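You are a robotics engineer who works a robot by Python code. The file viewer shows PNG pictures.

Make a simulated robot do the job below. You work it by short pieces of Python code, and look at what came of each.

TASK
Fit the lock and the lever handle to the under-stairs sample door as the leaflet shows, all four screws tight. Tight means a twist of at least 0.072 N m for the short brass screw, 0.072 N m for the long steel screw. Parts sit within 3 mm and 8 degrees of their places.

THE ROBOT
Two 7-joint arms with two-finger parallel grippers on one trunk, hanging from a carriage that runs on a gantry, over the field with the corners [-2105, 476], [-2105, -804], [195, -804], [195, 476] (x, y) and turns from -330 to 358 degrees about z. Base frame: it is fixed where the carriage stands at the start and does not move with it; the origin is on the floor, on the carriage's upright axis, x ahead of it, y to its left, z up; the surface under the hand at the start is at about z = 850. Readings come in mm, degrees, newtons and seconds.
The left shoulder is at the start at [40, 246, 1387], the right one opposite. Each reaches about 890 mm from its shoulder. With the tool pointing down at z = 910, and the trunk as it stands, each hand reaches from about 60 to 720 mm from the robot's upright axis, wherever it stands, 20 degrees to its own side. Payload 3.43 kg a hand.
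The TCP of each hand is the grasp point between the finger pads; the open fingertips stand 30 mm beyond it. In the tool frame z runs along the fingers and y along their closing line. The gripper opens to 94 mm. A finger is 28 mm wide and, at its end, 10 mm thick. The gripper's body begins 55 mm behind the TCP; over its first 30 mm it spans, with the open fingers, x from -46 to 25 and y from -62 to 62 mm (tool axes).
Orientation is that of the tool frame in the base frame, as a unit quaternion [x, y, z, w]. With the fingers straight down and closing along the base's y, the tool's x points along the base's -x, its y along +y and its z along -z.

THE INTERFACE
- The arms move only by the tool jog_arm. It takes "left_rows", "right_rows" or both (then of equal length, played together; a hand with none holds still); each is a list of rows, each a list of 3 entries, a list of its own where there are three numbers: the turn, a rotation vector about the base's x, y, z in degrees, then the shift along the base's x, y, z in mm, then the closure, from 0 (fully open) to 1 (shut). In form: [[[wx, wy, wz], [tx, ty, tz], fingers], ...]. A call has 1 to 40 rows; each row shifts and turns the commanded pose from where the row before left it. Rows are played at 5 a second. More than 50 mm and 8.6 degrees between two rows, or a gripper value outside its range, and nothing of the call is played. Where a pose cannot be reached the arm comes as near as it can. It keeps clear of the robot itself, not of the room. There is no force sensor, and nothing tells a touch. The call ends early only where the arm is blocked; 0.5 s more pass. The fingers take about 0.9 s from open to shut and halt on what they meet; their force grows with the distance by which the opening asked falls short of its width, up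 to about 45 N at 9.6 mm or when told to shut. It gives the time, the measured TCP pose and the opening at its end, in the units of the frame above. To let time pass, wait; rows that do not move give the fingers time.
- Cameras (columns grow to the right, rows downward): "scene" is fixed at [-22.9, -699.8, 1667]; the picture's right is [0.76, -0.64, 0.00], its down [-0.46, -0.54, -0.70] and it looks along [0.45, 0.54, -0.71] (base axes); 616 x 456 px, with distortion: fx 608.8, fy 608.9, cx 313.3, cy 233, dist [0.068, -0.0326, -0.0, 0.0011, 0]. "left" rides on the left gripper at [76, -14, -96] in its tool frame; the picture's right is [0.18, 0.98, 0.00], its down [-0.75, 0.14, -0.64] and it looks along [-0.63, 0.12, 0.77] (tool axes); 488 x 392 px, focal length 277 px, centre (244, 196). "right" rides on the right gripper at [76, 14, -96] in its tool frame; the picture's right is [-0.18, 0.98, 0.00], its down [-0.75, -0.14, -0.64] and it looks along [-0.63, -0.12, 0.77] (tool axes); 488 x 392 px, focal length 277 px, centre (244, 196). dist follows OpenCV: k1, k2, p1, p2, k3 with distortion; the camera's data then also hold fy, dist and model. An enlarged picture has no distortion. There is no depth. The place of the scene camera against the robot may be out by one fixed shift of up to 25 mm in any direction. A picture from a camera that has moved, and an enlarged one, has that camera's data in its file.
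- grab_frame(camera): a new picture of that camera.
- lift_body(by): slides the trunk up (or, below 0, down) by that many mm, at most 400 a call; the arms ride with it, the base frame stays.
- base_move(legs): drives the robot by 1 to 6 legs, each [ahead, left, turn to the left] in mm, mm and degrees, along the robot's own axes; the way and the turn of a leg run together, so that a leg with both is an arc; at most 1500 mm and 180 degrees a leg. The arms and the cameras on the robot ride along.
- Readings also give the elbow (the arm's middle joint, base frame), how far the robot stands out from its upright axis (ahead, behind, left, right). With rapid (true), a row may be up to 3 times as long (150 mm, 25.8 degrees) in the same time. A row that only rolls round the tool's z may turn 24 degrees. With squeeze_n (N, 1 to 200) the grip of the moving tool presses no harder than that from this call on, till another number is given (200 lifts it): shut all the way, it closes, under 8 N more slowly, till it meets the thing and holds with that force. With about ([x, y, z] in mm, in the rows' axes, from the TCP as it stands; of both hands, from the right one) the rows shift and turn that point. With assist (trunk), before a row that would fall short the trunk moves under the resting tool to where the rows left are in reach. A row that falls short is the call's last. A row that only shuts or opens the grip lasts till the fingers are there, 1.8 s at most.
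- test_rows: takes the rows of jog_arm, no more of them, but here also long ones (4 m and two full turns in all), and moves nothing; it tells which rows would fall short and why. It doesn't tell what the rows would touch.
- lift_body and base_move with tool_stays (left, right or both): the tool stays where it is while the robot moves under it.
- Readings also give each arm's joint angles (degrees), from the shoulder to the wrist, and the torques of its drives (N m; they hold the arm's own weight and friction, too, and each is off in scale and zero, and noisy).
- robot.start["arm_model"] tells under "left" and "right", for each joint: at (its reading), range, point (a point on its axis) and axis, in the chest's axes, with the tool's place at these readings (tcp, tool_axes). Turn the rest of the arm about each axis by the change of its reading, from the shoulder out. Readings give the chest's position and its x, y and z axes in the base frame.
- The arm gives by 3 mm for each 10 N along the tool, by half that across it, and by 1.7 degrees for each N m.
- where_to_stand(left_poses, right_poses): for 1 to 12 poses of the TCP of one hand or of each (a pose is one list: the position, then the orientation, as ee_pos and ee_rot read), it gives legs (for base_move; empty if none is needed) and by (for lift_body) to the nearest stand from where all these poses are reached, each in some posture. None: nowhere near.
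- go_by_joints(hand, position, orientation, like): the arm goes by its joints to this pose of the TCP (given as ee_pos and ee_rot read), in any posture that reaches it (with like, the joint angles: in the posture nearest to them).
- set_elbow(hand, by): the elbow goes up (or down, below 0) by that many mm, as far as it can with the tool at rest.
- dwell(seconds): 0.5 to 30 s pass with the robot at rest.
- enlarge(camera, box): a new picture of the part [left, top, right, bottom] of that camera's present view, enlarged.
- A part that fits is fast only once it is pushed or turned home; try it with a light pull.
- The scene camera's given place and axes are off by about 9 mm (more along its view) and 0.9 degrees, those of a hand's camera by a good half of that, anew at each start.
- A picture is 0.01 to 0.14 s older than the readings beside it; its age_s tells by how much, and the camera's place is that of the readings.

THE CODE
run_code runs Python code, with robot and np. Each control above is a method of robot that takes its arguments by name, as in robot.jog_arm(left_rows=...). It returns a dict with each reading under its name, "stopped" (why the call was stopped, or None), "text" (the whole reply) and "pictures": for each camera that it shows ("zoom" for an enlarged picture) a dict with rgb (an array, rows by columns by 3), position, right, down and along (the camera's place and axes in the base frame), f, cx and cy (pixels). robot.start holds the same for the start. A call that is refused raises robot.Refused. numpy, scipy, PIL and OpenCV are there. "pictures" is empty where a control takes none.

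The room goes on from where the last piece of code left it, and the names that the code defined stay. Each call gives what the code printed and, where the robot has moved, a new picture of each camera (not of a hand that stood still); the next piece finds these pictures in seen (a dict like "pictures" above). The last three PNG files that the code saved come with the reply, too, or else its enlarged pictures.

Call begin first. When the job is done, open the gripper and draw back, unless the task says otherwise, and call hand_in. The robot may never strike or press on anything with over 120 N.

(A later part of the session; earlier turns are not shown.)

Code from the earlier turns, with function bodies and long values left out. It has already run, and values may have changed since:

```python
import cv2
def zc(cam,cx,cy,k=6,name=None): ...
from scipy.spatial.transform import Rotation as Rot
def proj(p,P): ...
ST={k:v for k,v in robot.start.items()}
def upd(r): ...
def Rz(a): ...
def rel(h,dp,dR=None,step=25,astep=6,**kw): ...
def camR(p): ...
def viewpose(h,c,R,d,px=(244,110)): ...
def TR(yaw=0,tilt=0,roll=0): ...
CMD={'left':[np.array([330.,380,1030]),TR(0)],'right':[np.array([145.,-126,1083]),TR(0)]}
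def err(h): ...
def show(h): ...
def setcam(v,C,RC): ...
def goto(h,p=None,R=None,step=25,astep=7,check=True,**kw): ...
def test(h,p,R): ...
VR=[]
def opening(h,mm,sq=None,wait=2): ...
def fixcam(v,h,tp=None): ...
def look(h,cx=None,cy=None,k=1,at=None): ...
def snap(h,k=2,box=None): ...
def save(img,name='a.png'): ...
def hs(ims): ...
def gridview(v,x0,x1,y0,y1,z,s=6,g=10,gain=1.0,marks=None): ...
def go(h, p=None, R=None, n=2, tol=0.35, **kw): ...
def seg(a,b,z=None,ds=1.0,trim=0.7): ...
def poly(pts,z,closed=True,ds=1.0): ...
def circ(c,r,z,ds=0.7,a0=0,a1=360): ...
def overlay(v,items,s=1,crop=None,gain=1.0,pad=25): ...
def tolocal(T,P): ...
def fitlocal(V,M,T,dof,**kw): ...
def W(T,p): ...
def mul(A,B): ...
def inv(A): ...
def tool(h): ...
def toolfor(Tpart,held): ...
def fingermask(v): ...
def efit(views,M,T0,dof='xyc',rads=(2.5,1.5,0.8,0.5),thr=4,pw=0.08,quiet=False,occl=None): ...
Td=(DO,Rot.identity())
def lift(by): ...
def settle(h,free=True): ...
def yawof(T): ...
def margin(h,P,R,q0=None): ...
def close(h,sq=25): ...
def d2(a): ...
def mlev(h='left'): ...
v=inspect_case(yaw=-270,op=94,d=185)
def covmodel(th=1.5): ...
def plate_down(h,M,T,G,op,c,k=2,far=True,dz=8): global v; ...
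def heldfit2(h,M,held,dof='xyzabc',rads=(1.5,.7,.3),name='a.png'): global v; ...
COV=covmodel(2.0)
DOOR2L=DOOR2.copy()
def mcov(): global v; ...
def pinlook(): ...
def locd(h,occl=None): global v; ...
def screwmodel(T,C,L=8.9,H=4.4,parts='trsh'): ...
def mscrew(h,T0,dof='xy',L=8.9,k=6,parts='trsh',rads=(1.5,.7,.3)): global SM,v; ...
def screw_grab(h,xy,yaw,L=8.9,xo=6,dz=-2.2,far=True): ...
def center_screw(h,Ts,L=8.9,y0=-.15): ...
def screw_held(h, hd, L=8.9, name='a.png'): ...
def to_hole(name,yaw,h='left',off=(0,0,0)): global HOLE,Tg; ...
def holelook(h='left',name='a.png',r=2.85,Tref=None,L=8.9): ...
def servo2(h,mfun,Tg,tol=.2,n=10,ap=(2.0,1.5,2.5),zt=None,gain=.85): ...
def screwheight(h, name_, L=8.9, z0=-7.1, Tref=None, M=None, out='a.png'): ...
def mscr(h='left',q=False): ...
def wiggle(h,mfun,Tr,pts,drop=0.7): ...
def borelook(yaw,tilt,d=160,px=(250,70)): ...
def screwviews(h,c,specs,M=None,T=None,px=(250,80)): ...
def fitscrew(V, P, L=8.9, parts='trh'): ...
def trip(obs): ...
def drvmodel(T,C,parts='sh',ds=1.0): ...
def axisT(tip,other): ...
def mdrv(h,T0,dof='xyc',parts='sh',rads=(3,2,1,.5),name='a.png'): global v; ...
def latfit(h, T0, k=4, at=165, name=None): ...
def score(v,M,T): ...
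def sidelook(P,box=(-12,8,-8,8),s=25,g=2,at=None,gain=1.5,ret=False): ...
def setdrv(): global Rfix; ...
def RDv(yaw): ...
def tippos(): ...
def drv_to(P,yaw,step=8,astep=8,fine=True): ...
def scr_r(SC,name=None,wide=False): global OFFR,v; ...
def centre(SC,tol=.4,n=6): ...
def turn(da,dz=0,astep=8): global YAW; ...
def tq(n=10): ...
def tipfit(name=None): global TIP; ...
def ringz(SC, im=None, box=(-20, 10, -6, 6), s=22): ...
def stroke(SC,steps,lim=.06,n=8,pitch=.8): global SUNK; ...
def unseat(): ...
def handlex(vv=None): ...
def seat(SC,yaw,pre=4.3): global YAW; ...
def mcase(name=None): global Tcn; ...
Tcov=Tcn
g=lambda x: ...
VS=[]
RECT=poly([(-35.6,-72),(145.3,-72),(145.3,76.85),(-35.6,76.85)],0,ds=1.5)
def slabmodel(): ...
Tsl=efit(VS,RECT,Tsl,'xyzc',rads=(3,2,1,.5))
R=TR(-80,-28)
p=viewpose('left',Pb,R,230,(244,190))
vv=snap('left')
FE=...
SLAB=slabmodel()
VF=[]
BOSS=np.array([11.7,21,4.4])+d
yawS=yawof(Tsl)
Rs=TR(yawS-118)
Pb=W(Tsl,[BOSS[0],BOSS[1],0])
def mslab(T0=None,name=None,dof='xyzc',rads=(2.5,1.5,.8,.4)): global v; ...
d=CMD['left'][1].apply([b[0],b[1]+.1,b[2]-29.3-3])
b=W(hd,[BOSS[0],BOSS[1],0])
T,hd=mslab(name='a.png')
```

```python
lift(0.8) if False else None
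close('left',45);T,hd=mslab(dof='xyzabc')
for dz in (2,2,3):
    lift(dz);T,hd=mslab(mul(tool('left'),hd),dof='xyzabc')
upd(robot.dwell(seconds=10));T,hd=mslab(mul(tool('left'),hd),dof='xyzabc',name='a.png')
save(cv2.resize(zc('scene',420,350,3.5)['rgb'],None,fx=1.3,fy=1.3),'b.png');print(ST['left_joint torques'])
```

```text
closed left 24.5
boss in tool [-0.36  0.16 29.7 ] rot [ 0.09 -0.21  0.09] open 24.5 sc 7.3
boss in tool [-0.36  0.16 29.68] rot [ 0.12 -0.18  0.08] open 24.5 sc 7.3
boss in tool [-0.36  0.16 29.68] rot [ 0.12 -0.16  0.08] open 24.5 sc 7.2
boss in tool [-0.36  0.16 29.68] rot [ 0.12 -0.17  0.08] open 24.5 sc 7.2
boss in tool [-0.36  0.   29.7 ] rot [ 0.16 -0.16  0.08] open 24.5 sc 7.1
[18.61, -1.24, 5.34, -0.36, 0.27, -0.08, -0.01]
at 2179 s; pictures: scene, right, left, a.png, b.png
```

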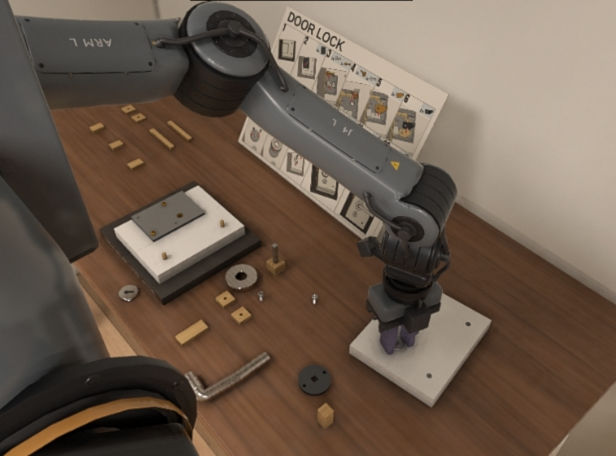

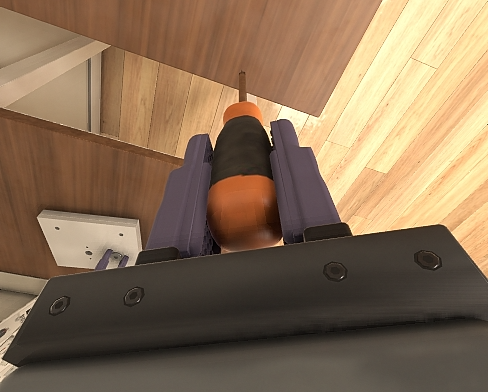

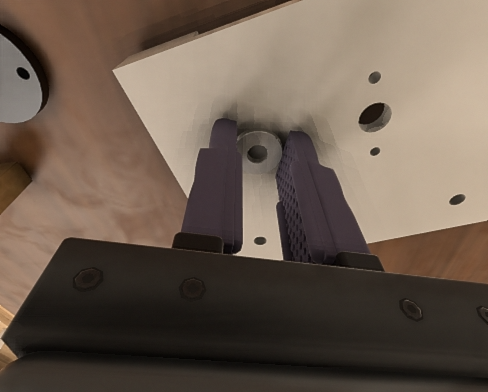

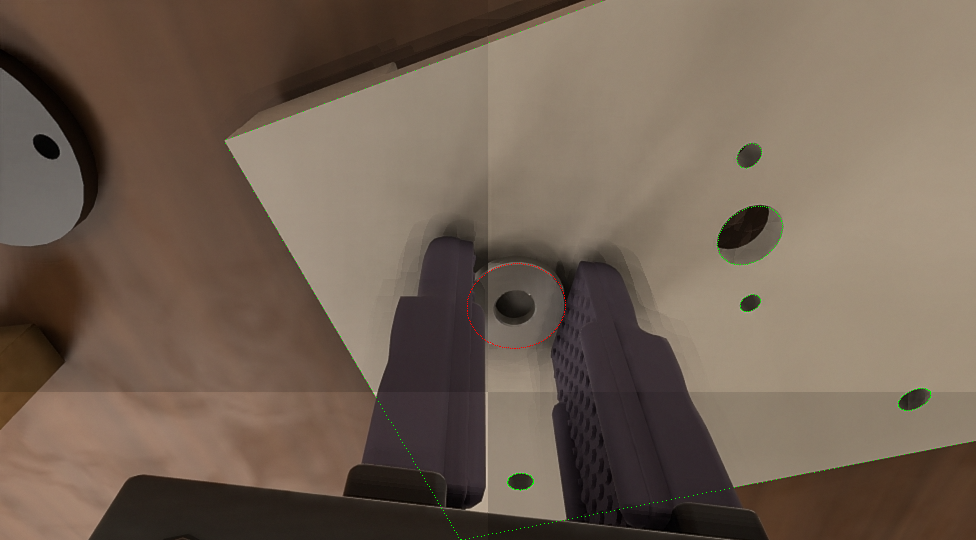

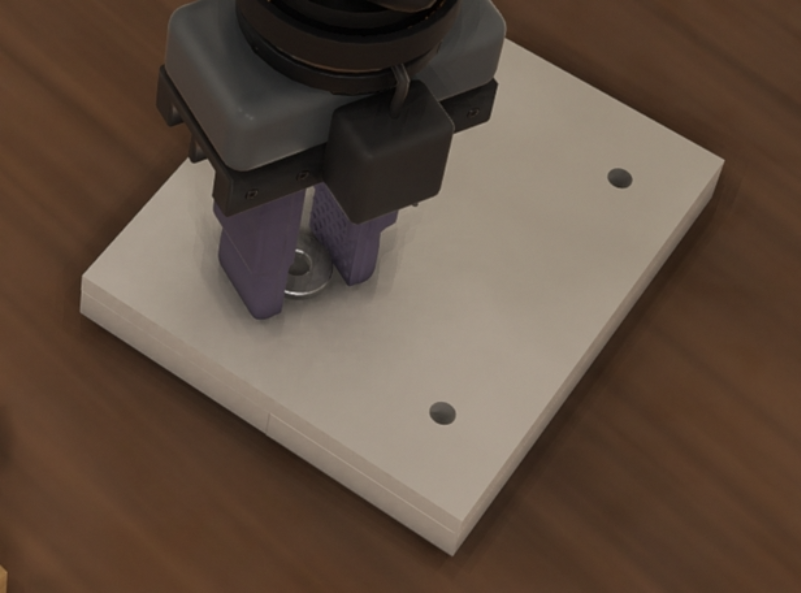

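```python
HS=hd
lift(3)
rel('left',[0,24,0],step=12);rel('left',[-24,0,0],step=12);rel('left',[24,-24,0],step=12);rel('left',[0,0,8],step=8);rel('left',[0,0,-6],step=6)
T,hd=mslab(mul(tool('left'),hd),dof='xyzabc')
zt=CMD['left'][0][2];print(zt,T[0])
# heights of what stands on the way
for x in VR[:12]:
    pass
print(test('left',[400,-380,985],CMD['left'][1]))
Tsg=(Td[0]+[0,0,20.4],Td[1]);Pg,Rg=toolfor(Tsg,HS);print(Pg,margin('left',Pg,Rg))
save(cv2.resize(zc('scene',270,290,4)['rgb'],None,fx=1.3,fy=1.3),'b.png')
```

```text
boss in tool [-0.35  0.01 29.7 ] rot [ 0.16 -0.15  0.07] open 24.5 sc 7.0
912.7226228355844 [ 418.19 -418.24  882.99]
every row is in reach
[262.14  48.08 941.59] (np.float64(23.95184181616733), array([ 51.41,  77.02, -84.41, 102.93, -60.05, -14.56,  -6.73]))
at 2184 s; pictures: scene, right, left, b.png
```

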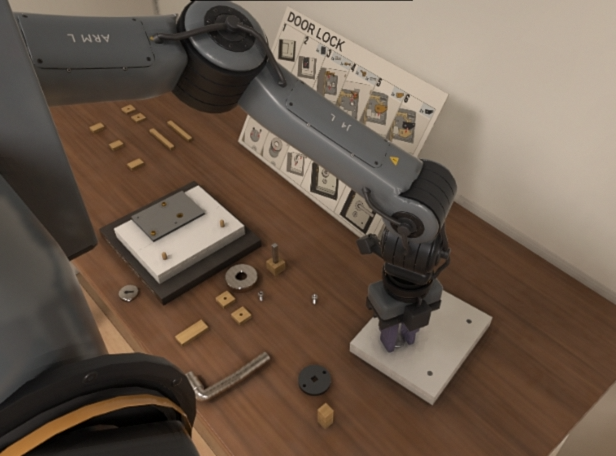

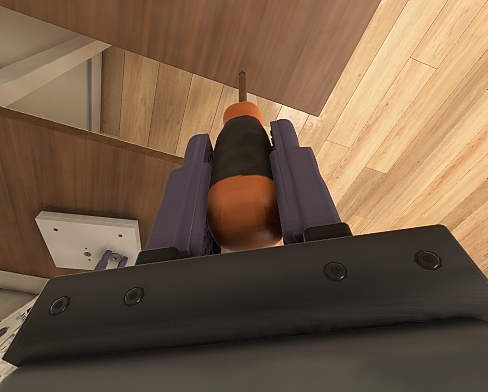

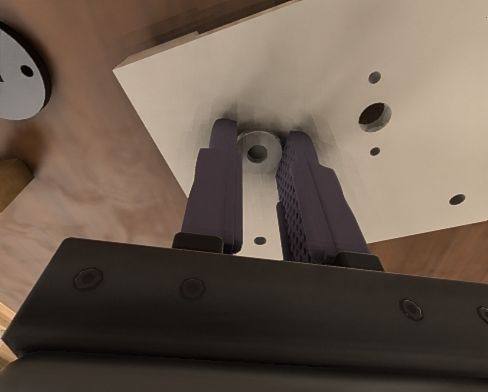

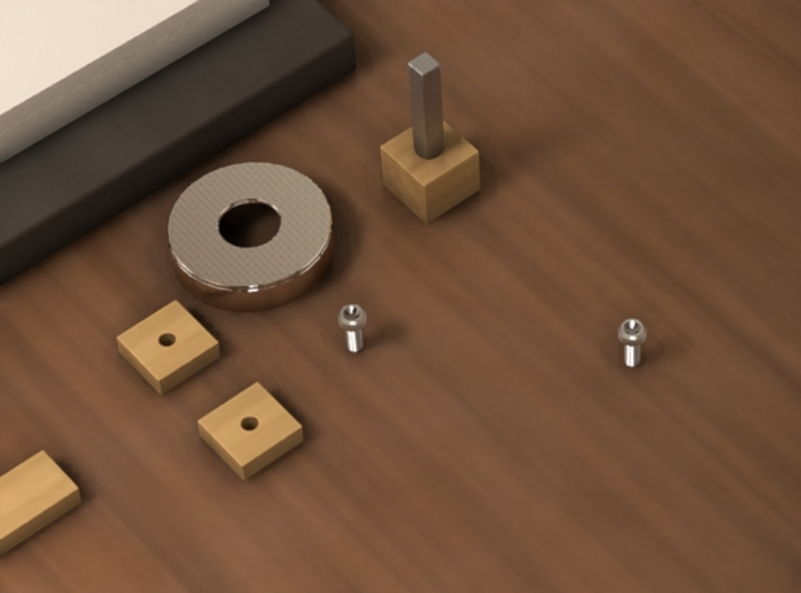

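```python
lift(10);lift(25);goto('left',[CMD['left'][0][0],CMD['left'][0][1],992],step=8)
goto('left',[350,-330,992],TR(-112),step=9,astep=2);T,hd=mslab(mul(tool('left'),hd),dof='xyzabc')
goto('left',[Pg[0],Pg[1],992],Rg,step=10,astep=2);T,hd=mslab(mul(tool('left'),hd),dof='xyzabc')
go('left',Pg+[0,0,30],Rg,step=6);settle('left');show('left')
T,hd=mslab(mul(tool('left'),hd),dof='xyzabc');save(overlay(v,[(SLAB,T),(DOOR2L,Td)])[:540],'a.png')
save(cv2.resize(zc('scene',180,230,3.5)['rgb'],None,fx=1.5,fy=1.5),'b.png')
```

```text
boss in tool [-0.36  0.02 29.7 ] rot [ 0.15 -0.12  0.06] open 24.5 sc 7.3
boss in tool [-0.35  0.03 29.7 ] rot [ 0.13 -0.09  0.05] open 24.5 sc 7.3
left cmd [262.73  48.19 971.95] err [ 0.97  0.11  0.65 -0.05 -0.12  0.25] open 24.5 q [  84   74 -124  104  -51  -10   -2]
boss in tool [-0.36  0.01 29.71] rot [ 0.13 -0.1   0.06] open 24.5 sc 7.5
at 2201 s; pictures: scene, right, left, a.png, b.png
```

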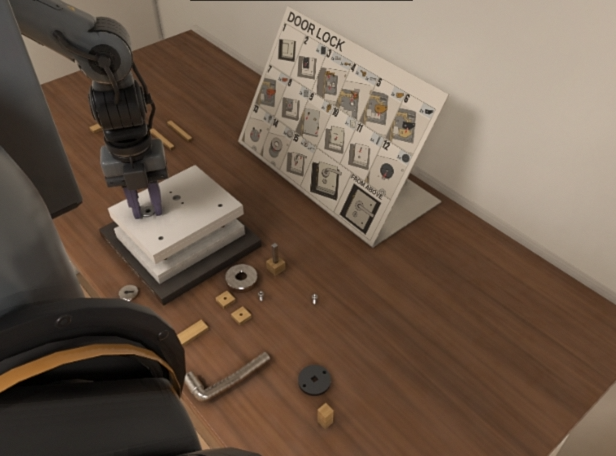

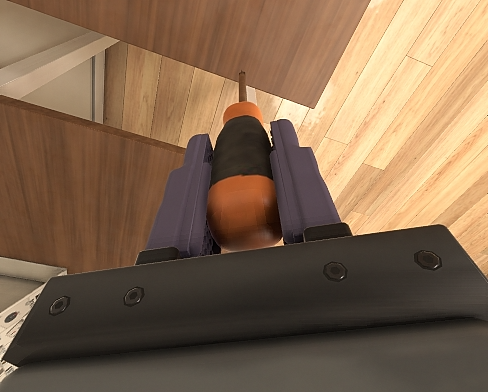

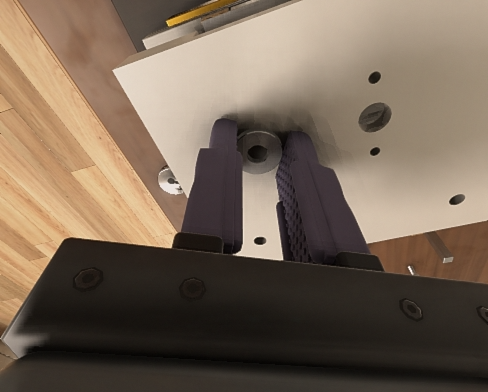

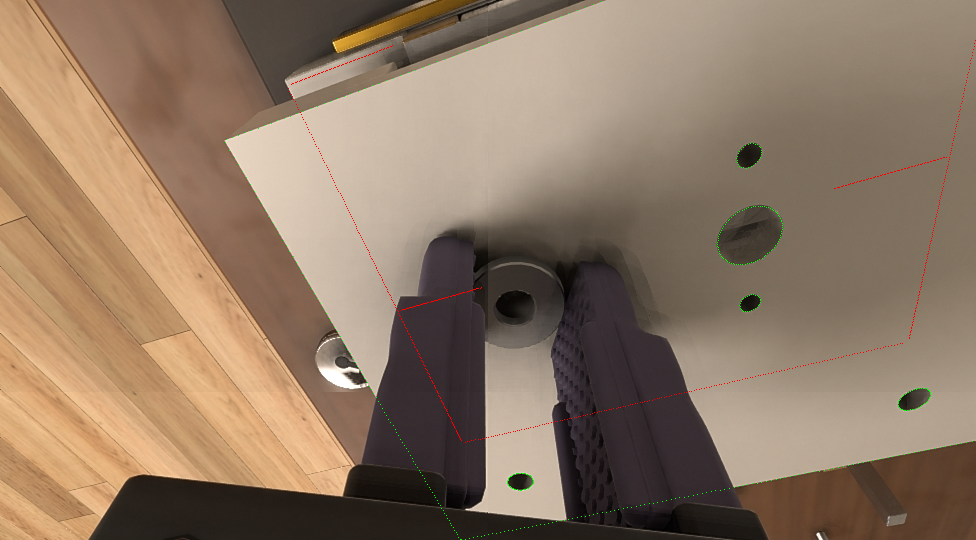

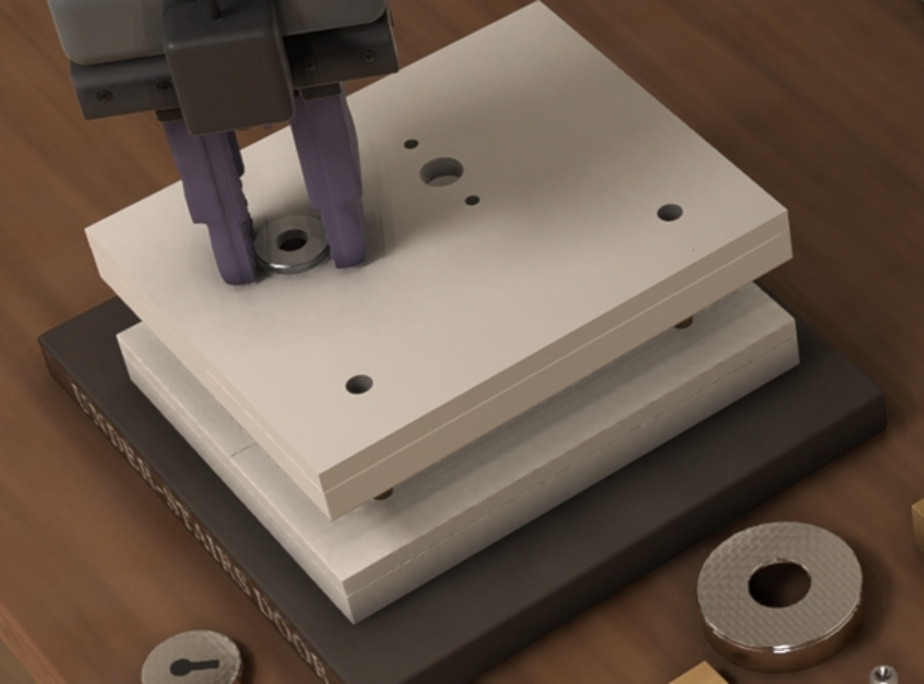

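```python
HS=hd
lift(-8);lift(-7);settle('left')
CORN=np.vstack([seg((-35.6,76.85),(-6,76.85),0,.4),seg((-35.6,76.85),(-35.6,69),0,.2)])
LOW=np.vstack([seg((-35.6,76),(-35.6,-72),0,1),seg((-35.6,-72),(145.3,-72),0,1),seg((145.3,-72),(145.3,-60),0,.5),seg((-35.6,-72,0),(-35.6,-72,-12),None,.4),seg((145.3,-72,0),(145.3,-72,-12),None,.4),seg((-35.6,76.85,0),(-35.6,76.85,-12),None,.4)])
_fm=fingermask
def fingermask(v):
    return np.ones(v['rgb'].shape[:2],np.uint8) if v.get('cam')=='scene' else _fm(v)
TdS=None
def sceneview(cx=180,cy=230,k=3.5):
    z=dict(zc('scene',cx,cy,k));z['cam']='scene';return z
z=sceneview();print(proj(z,W(Td,[-35.6,-72,0])),proj(z,W(Td,[145.3,-72,0])),z['rgb'].shape)
save(overlay(z,[(LOW,Td),(SLAB,mul(tool('left'),HS))],1.5),'b.png')
v=snap('left');T=efit(v,CORN,Td,'xy',rads=(2,1,.5));save(overlay(v,[(CORN,T)],3,crop=0,pad=120),'a.png');print(tolocal(T,mul(v['tool'],HS)[0]))
```

```text
[264.65 409.41] [573.18 234.33] (456, 616, 3)
  fit [250.31  27.23 891.5 ] rot [0. 0. 0.] n 85 / 104 in0.2: 0.84
[ 0.94 -1.17 35.39]
at 2203 s; pictures: scene, right, left, b.png, a.png
```

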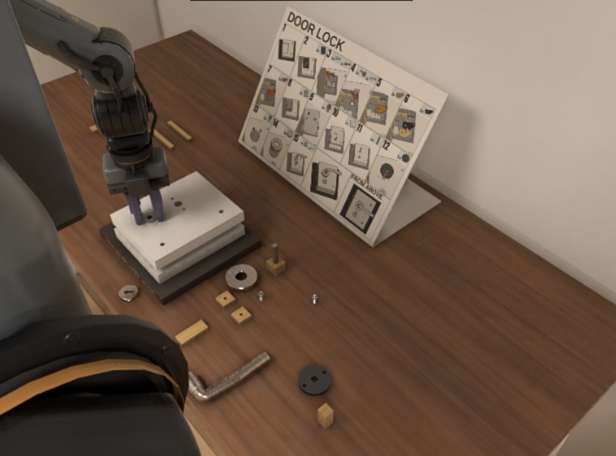

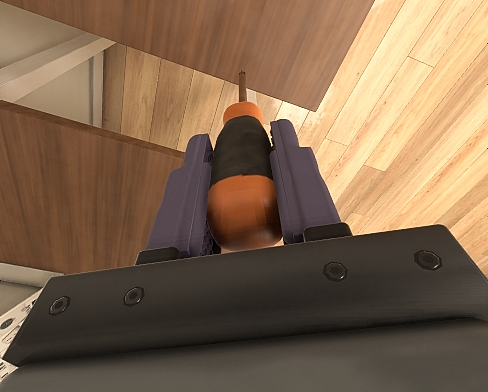

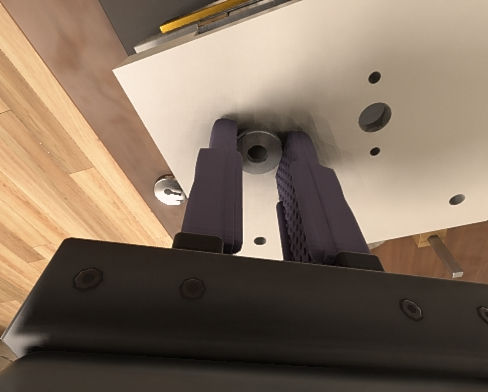

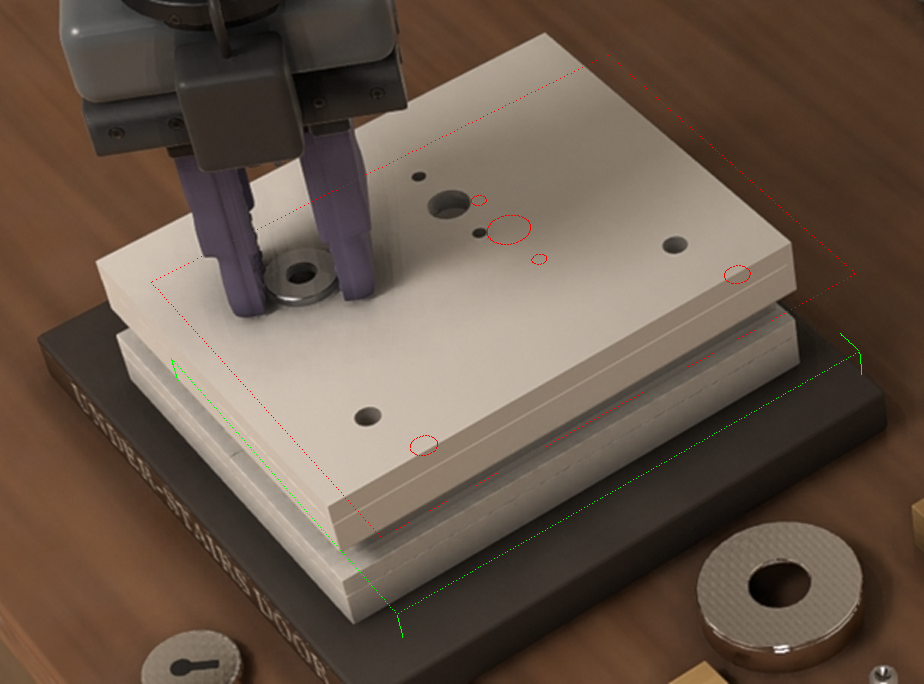

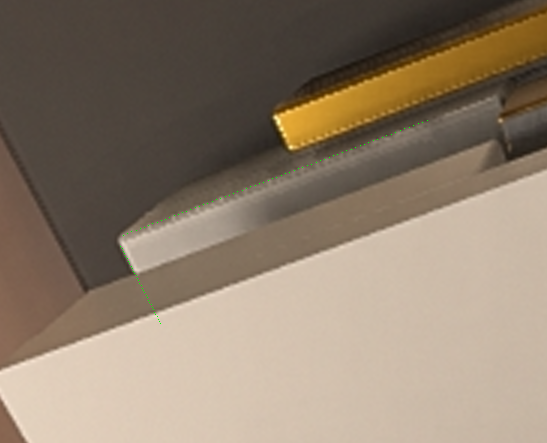

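```python
from scipy.optimize import least_squares
pts=[([-35.6,-72,0],(343,580)),([145.3,-72,0],(796,319)),([-35.6,76.85,0],(118,335))]
f=lambda x:np.concatenate([proj(z,W((Td[0]+x[:3],Rz(x[3])),p))-np.array(q)/1.5 for p,q in pts])
so=least_squares(f,np.zeros(4));print(so.x,so.fun);TdS=(Td[0]+so.x[:3],Rz(so.x[3]))
TdS=efit(z,LOW,TdS,'xyzc',rads=(1.5,.8,.5),pw=.02)
def mrel(name=True):
    global v
    v=snap('left');Ts=efit(v,SLAB,mul(v['tool'],HS),'xyzc',rads=(1,.5),quiet=True)
    T=efit(v,CORN,Td,'xy',rads=(2.5,1.5,.5),quiet=True);A=mul(inv(T),Ts)
    zz=sceneview();T0=mul(TdS,A);Tq=efit(zz,SLAB,T0,'xyc',rads=(2.5,1.5,.8,.5),quiet=True,pw=.02);B=mul(inv(TdS),Tq)
    print('hand: corner',W(A,[-35.6,76.85,0])-[-35.6,76.85,20.4],'yaw %.2f'%yawof(A),'| scene: corner',W(B,[-35.6,76.85,0])-[-35.6,76.85,20.4],'d1',W(B,[-5.4,-46.7,0])[:2]-[-5.4,-46.7],'d2',W(B,[115,-46.7,0])[:2]-[115,-46.7],'yaw %.2f'%yawof(B))
    if name: save(overlay(zz,[(LOW,TdS),(SLAB,Tq)],1.5),'b.png');save(overlay(v,[(CORN,T)],3,crop=0,pad=120),'a.png')
    return A,B
A,B=mrel()
```

```text
[-4.79 30.82 -7.85  1.12] [ 0.33  0.08 -0.14  0.24 -0.21 -0.32]
  fit [245.2   57.55 883.7 ] rot [0.   0.   1.06] n 402 / 430 in0.2: 0.89
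hand: corner [ 0.76 -1.22 14.83] yaw 0.11 | scene: corner [ 0.95 -1.62 14.83] d1 [ 1.73 -1.43] d2 [ 1.72 -0.67] yaw 0.36
at 2203 s; pictures: b.png, a.png
```

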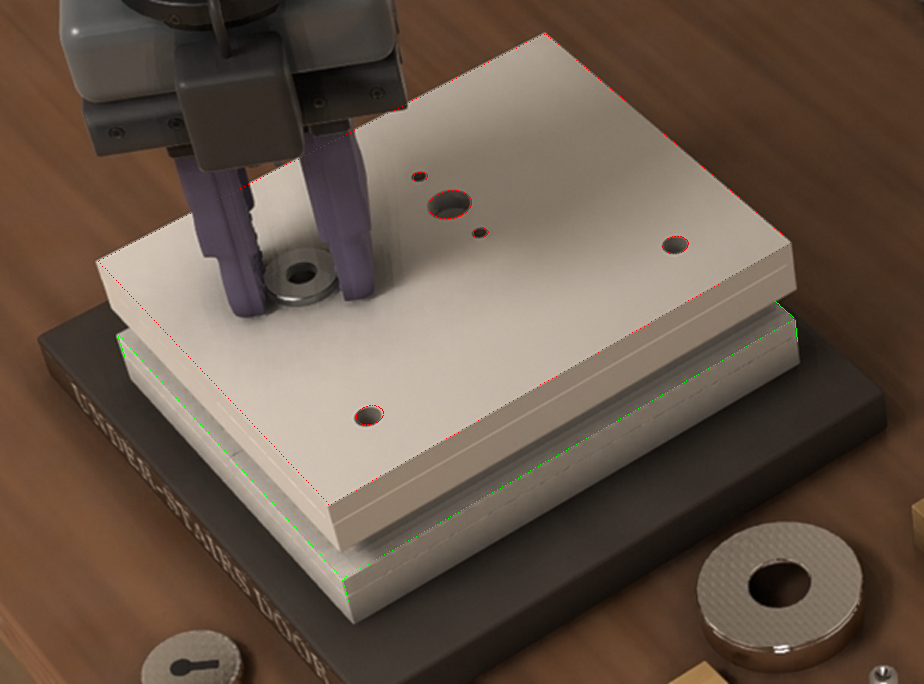

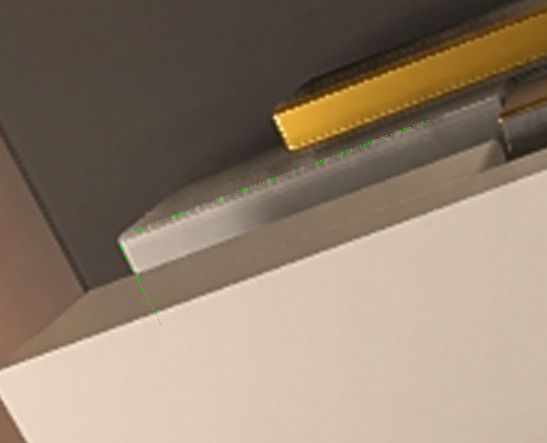

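```python
def relerr(A,B):
    yw=.35*yawof(A)+.65*yawof(B);c=np.array([-35.6,76.85,0]);e=.5*(W(A,c)+W(B,c))[:2]-c[:2]
    f=lambda p:e+np.radians(yw)*np.array([-(p[1]-c[1]),p[0]-c[0]])
    return f(BOSS),f((-5.4,-46.7)),f((115,-46.7)),yw
for i in range(7):
    eb,e1,e2,yw=relerr(A,B);print('  boss',eb,'d1',e1,'d2',e2,'yaw %.2f'%yw)
    if max(np.abs(e1).max(),np.abs(e2).max())<.4: break
    rel('left',[-eb[0]*.8,-(eb[1]+.1)*.8,0],Rz(-yw*.8),free=False);settle('left',False);A,B=mrel()
```

```text
boss [ 1.12 -1.19] d1 [ 1.44 -1.28] d2 [ 1.44 -0.7 ] yaw 0.27
hand: corner [-0.43  1.76 14.81] yaw -0.10 | scene: corner [-0.08 -0.86 14.81] d1 [-0.7  -1.01] d2 [-0.7  -1.61] yaw -0.29
  boss [-0.47  0.26] d1 [-0.73  0.33] d2 [-0.73 -0.14] yaw -0.22
hand: corner [ 0.06 -0.84 14.8 ] yaw 0.08 | scene: corner [ 0.39 -1.31 14.8 ] d1 [-0.1  -1.43] d2 [-0.1 -1.9] yaw -0.22
  boss [ 0.11 -1.18] d1 [-0.03 -1.14] d2 [-0.03 -1.39] yaw -0.12
hand: corner [ 0.53  1.67 14.8 ] yaw 0.17 | scene: corner [ 0.88 -0.04 14.8 ] d1 [ 0.25 -0.2 ] d2 [ 0.25 -0.81] yaw -0.29
  boss [0.58 0.71] d1 [0.43 0.75] d2 [0.43 0.48] yaw -0.13
hand: corner [-0.43 -0.18 14.8 ] yaw 0.28 | scene: corner [-0.25 -0.4  14.8 ] d1 [ 0.59 -0.2 ] d2 [0.59 0.62] yaw 0.39
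  boss [-0. -0.] d1 [ 0.41 -0.11] d2 [0.41 0.63] yaw 0.35
hand: corner [-0.69  1.66 14.77] yaw 0.03 | scene: corner [-0.27 -1.39 14.77] d1 [-0.72 -1.5 ] d2 [-0.72 -1.94] yaw -0.21
  boss [-0.6   0.03] d1 [-0.75  0.07] d2 [-0.75 -0.2 ] yaw -0.13
hand: corner [ 0.18 -0.84 14.76] yaw 0.13 | scene: corner [ 0.28 -1.   14.76] d1 [-0.29 -1.14] d2 [-0.29 -1.69] yaw -0.26
  boss [ 0.11 -1.03] d1 [-0.04 -0.99] d2 [-0.04 -1.25] yaw -0.13
hand: corner [ 0.36  1.61 14.75] yaw 0.23 | scene: corner [ 0.75 -0.55 14.75] d1 [ 0.17 -0.69] d2 [ 0.16 -1.26] yaw -0.27
at 2209 s; pictures: scene, b.png, a.png
```

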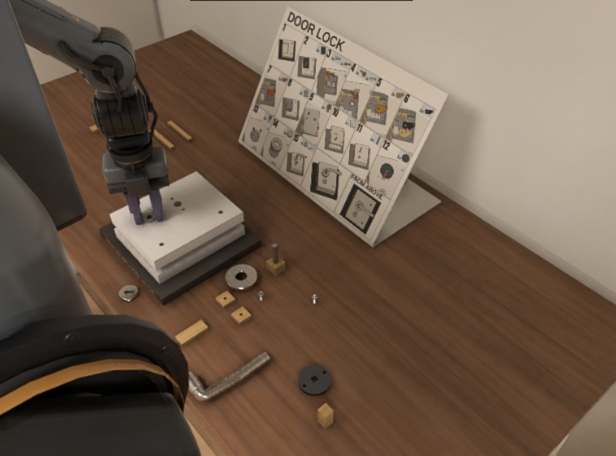

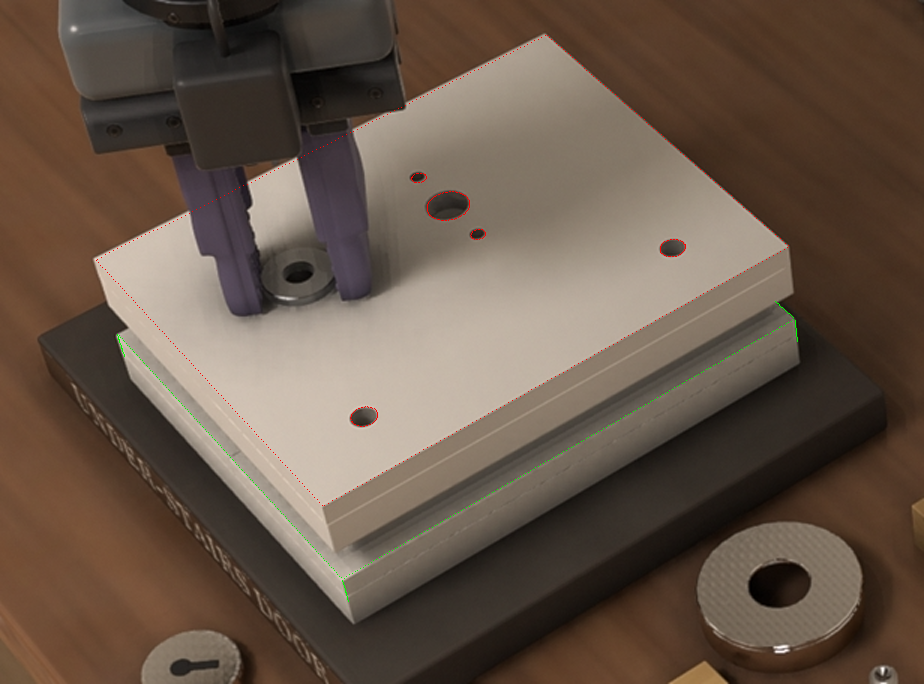

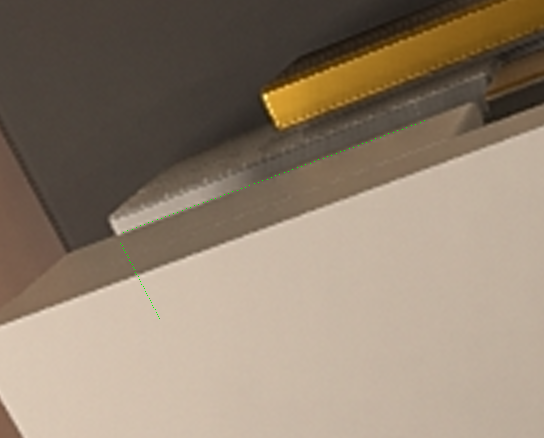

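```python
def mrel2(name=True,zg=None):
    global v
    v=snap('left');Ts=efit(v,SLAB,mul(v['tool'],HS),'xyzabc',rads=(1.5,.8,.4),quiet=True);hd=mul(inv(v['tool']),Ts)
    zz=sceneview();A0=mul(inv(Td),Ts);A0=(np.array([0,0,A0[0][2] if zg is None else zg]),Rot.identity())
    Tq=efit(zz,SLAB,mul(TdS,A0),'xyc',rads=(3,2,1,.6),quiet=True,pw=.02);B=mul(inv(TdS),Tq)
    print('z %.1f'%(A0[0][2]-20.4),'d1',W(B,[-5.4,-46.7,0])[:2]-[-5.4,-46.7],'d2',W(B,[115,-46.7,0])[:2]-[115,-46.7],'yaw %.2f'%yawof(B),'| in hand z %.2f'%W(hd,[*BOSS[:2],0])[2],(TR(-118)*hd[1]).as_euler('xyz',degrees=True),'err z %.1f'%err('left')[2])
    if name: save(overlay(zz,[(LOW,TdS),(SLAB,Tq)],1.5),'b.png')
    return B,hd
rel('left',[0,.4,0],Rz(.15),free=False);settle('left',False);B,hd=mrel2()
for i in range(3):
    lift(-2);B,hd=mrel2()
    if abs(W(hd,[*BOSS[:2],0])[2]-29.7)>.3: break
```

```text
z 14.9 d1 [1.52 0.49] d2 [1.52 1.43] yaw 0.45 | in hand z 29.71 [ 0.27 -0.18  0.07] err z 0.3
z 13.1 d1 [1.17 1.28] d2 [1.17 1.85] yaw 0.27 | in hand z 29.71 [-0.21  0.04  0.01] err z 0.9
z 11.2 d1 [-0.13  0.62] d2 [-0.13  1.16] yaw 0.26 | in hand z 29.73 [-0.28  0.07 -0.  ] err z 1.7
z 9.2 d1 [0.82 0.64] d2 [0.81 1.66] yaw 0.48 | in hand z 29.73 [-0.33  0.09 -0.01] err z 1.5
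at 2211 s; pictures: scene, right, left, b.png
```

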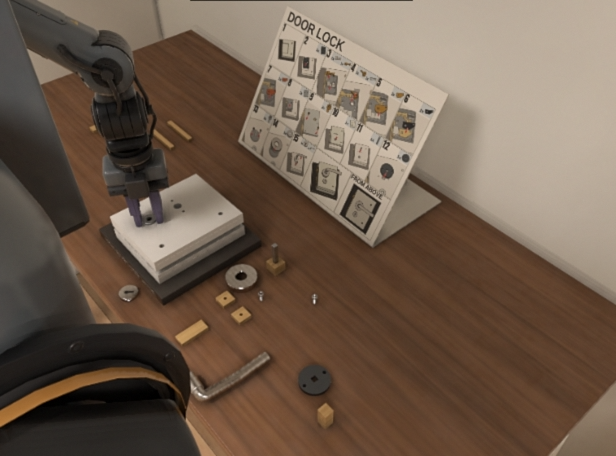

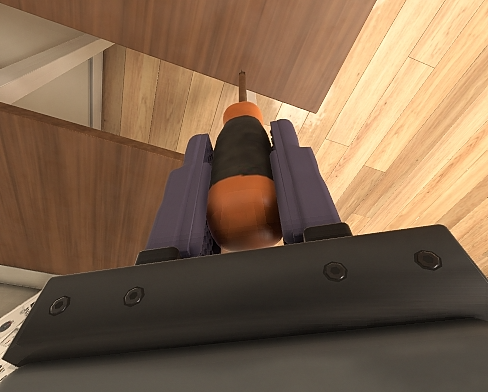

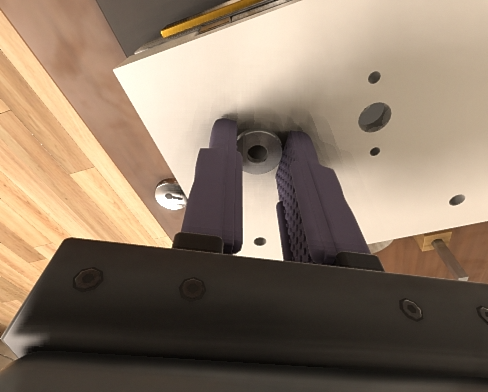

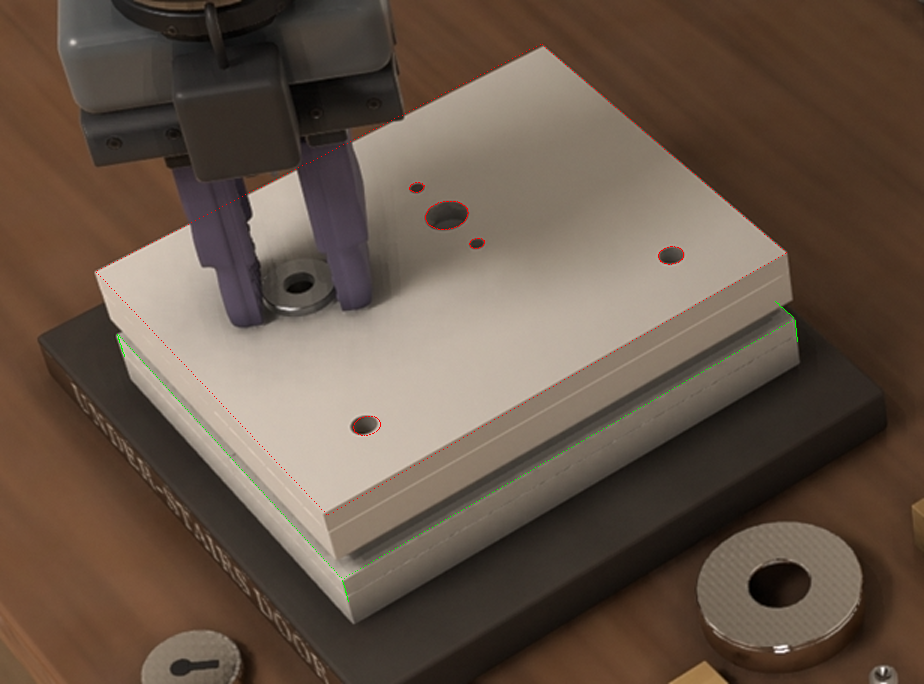

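```python
def sz(name='b.png'):
    # slab in the scene camera with the holes held over the dowels: its height at the corners
    zz=sceneview();zc_=mul(inv(Td),mul(tool('left'),HS))[0][2]+1
    T0=mul(TdS,(np.array([0,0,zc_]),Rot.identity()));Tq=efit(zz,SLAB,T0,'zab',rads=(3,2,1,.6),quiet=True,pw=.02);B=mul(inv(TdS),Tq)
    print('   heights d1 %.1f d2 %.1f boss %.1f far front %.1f'%tuple(W(B,[*p,0])[2]-20.4 for p in [(-5.4,-46.7),(115,-46.7),BOSS[:2],(145,76)]),'sc %.1f'%score(zz,SLAB,Tq))
    save(overlay(zz,[(LOW,TdS),(SLAB,Tq)],1.5),name)
sz();lift(-2);B,hd=mrel2(False);sz()
```

```text
heights d1 10.9 d2 10.8 boss 10.2 far front 9.5 sc 6.0
z 7.1 d1 [2.02 2.94] d2 [2.02 3.44] yaw 0.23 | in hand z 29.72 [-0.17  0.01 -0.07] err z 3.2
   heights d1 10.3 d2 10.8 boss 9.9 far front 10.0 sc 6.2
at 2212 s; pictures: scene, b.png
```

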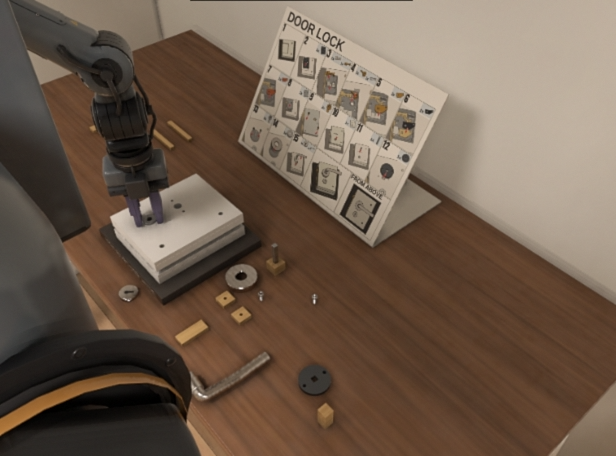

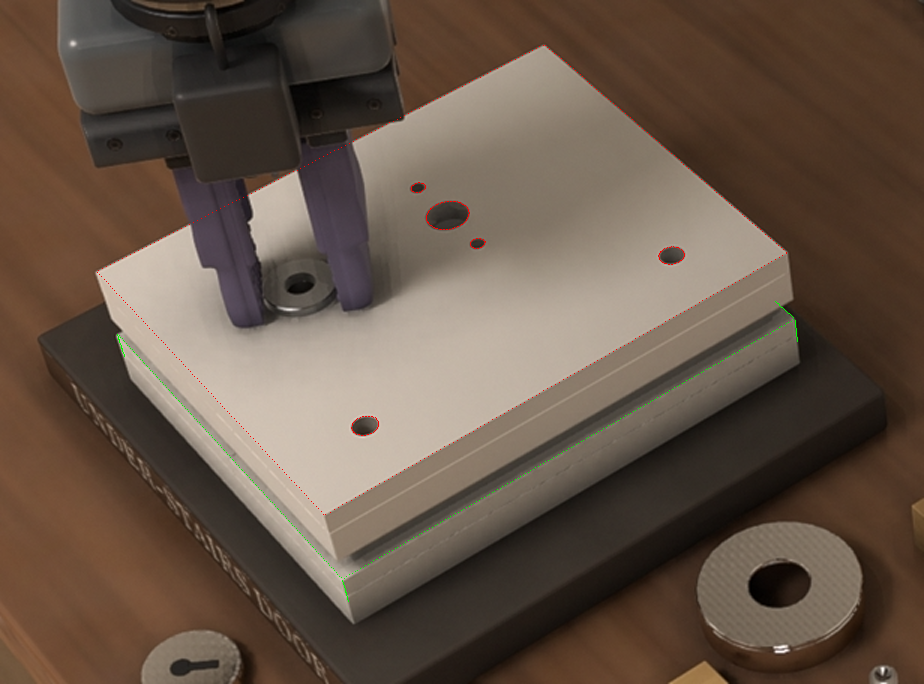

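```python
lift(2);B,hd=mrel2(False);sz()
z=look('left',170,35,4);Ts=mul(z['tool'],HS);save(overlay(z,[(SLAB,Ts),(DOOR2L,Td),(COV,Tcov)],2.2,gain=1.5),'a.png');print(tolocal(Td,Ts[0]),z['position'])
zz=sceneview(160,262,6);save(cv2.resize(zz['rgb'],None,fx=1.5,fy=1.5),'c.png')
```

```text
z 9.1 d1 [0.87 1.1 ] d2 [0.87 1.59] yaw 0.23 | in hand z 29.71 [-0.18  0.02 -0.07] err z 1.4
   heights d1 10.3 d2 10.8 boss 9.9 far front 10.0 sc 6.2
[ 0.66  1.57 29.39] [ 276.39  122.12 1042.81]
at 2213 s; pictures: scene, b.png, a.png, c.png
```

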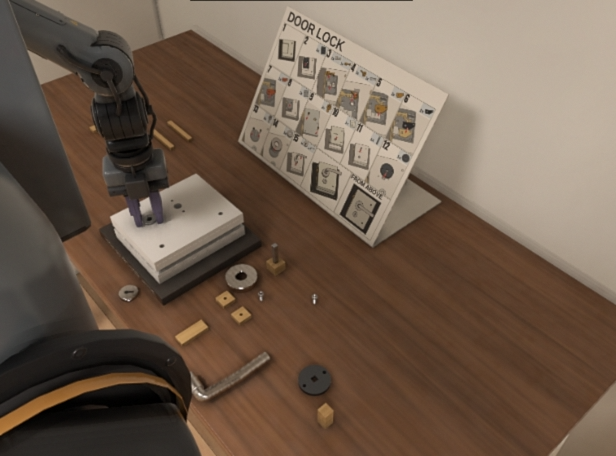

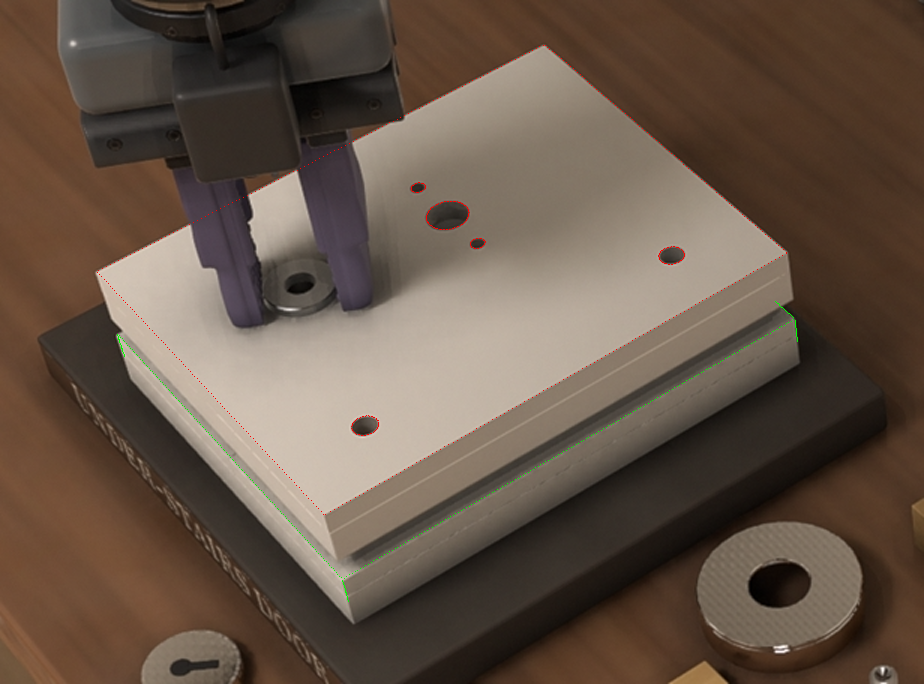

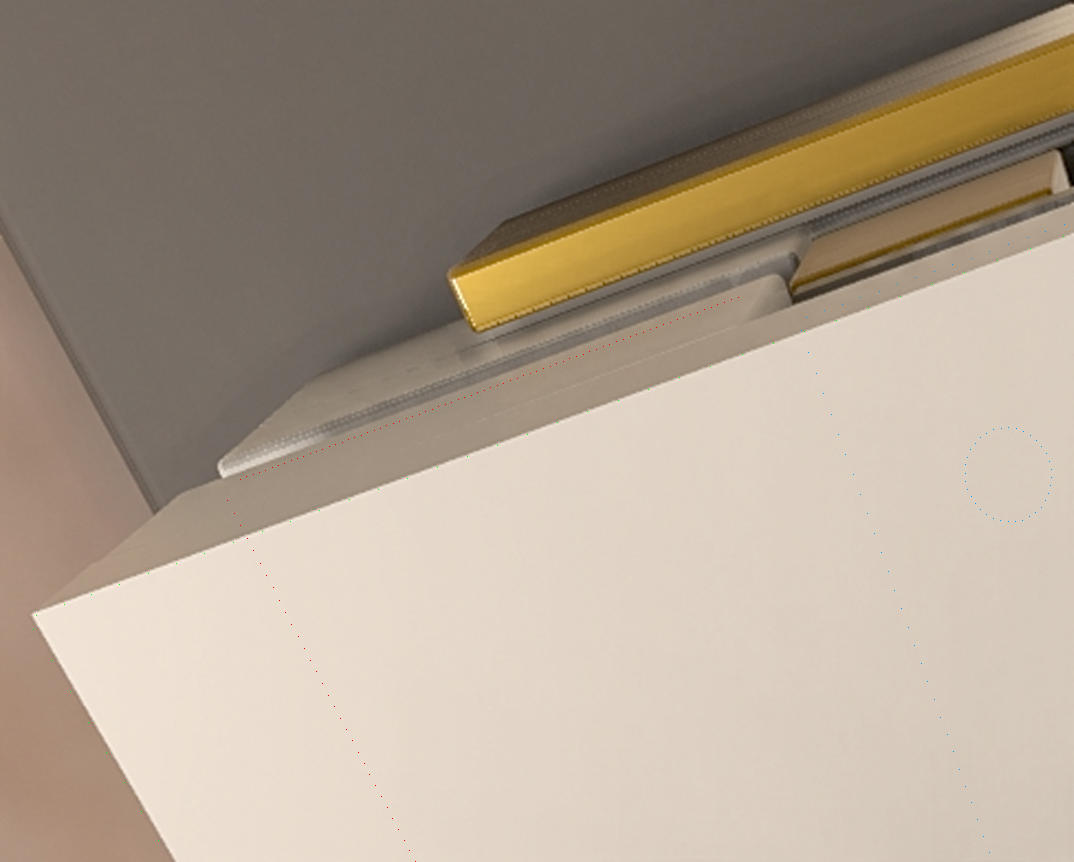

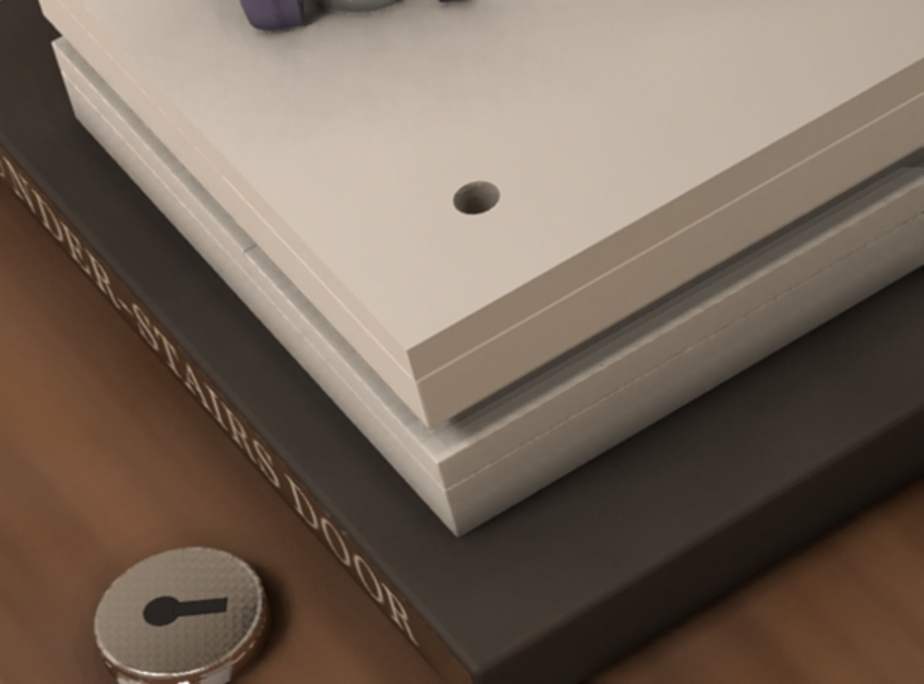

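```python
lift(1.5);B,hd=mrel2(False,zg=20.4+8.7)
rel('left',[-1.0,-1.0,0],free=False);settle('left',False);B,hd=mrel2(False,zg=20.4+8.7);sz()
lift(-2.5);B,hd=mrel2(False);sz()
```

```text
z 8.7 d1 [0.46 2.02] d2 [0.46 2.28] yaw 0.12 | in hand z 29.73 [-0.18  0.01 -0.08] err z 0.4
z 8.7 d1 [1.23 2.58] d2 [1.23 2.96] yaw 0.18 | in hand z 29.71 [-0.15  0.01 -0.08] err z 0.6
   heights d1 11.5 d2 11.7 boss 11.3 far front 11.4 sc 5.9
z 7.9 d1 [0.9  1.17] d2 [0.89 1.89] yaw 0.34 | in hand z 29.72 [ 0.26 -0.21 -0.07] err z 1.6
   heights d1 9.1 d2 9.9 boss 9.5 far front 10.6 sc 5.5
at 2214 s; pictures: scene, b.png
```

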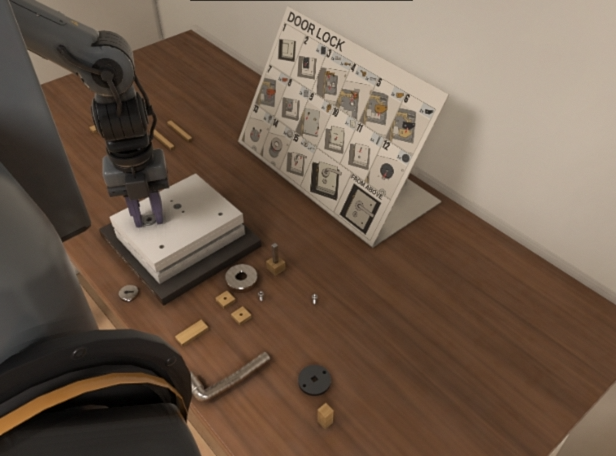

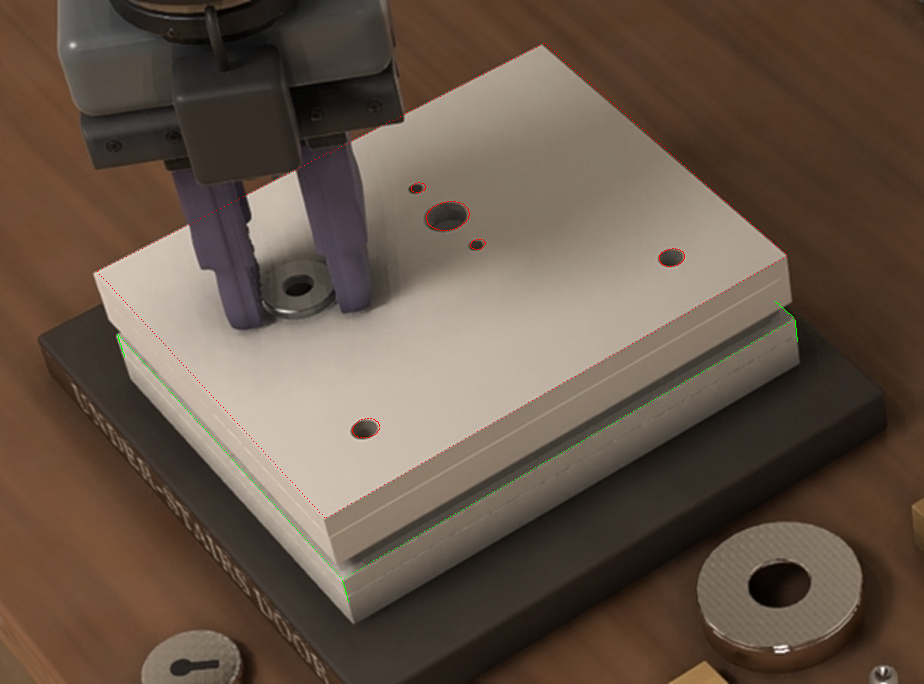

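```python
def cornerview(name='a.png'):
    z=look('left',150,45,6);Ts=mul(z['tool'],HS);w=dict(z);Rm=Ts[1].inv();setcam(w,Rm.apply(z['position']-Ts[0]),Rm.as_matrix()@camR(z))
    return w
w=cornerview();ims=[gridview(w,-42,8,68,84,-20.4-g_,18,2,1.6) for g_ in (0,8.0)]
save(hs(ims),'a.png')
```

```text
at 2214 s; pictures: a.png
```

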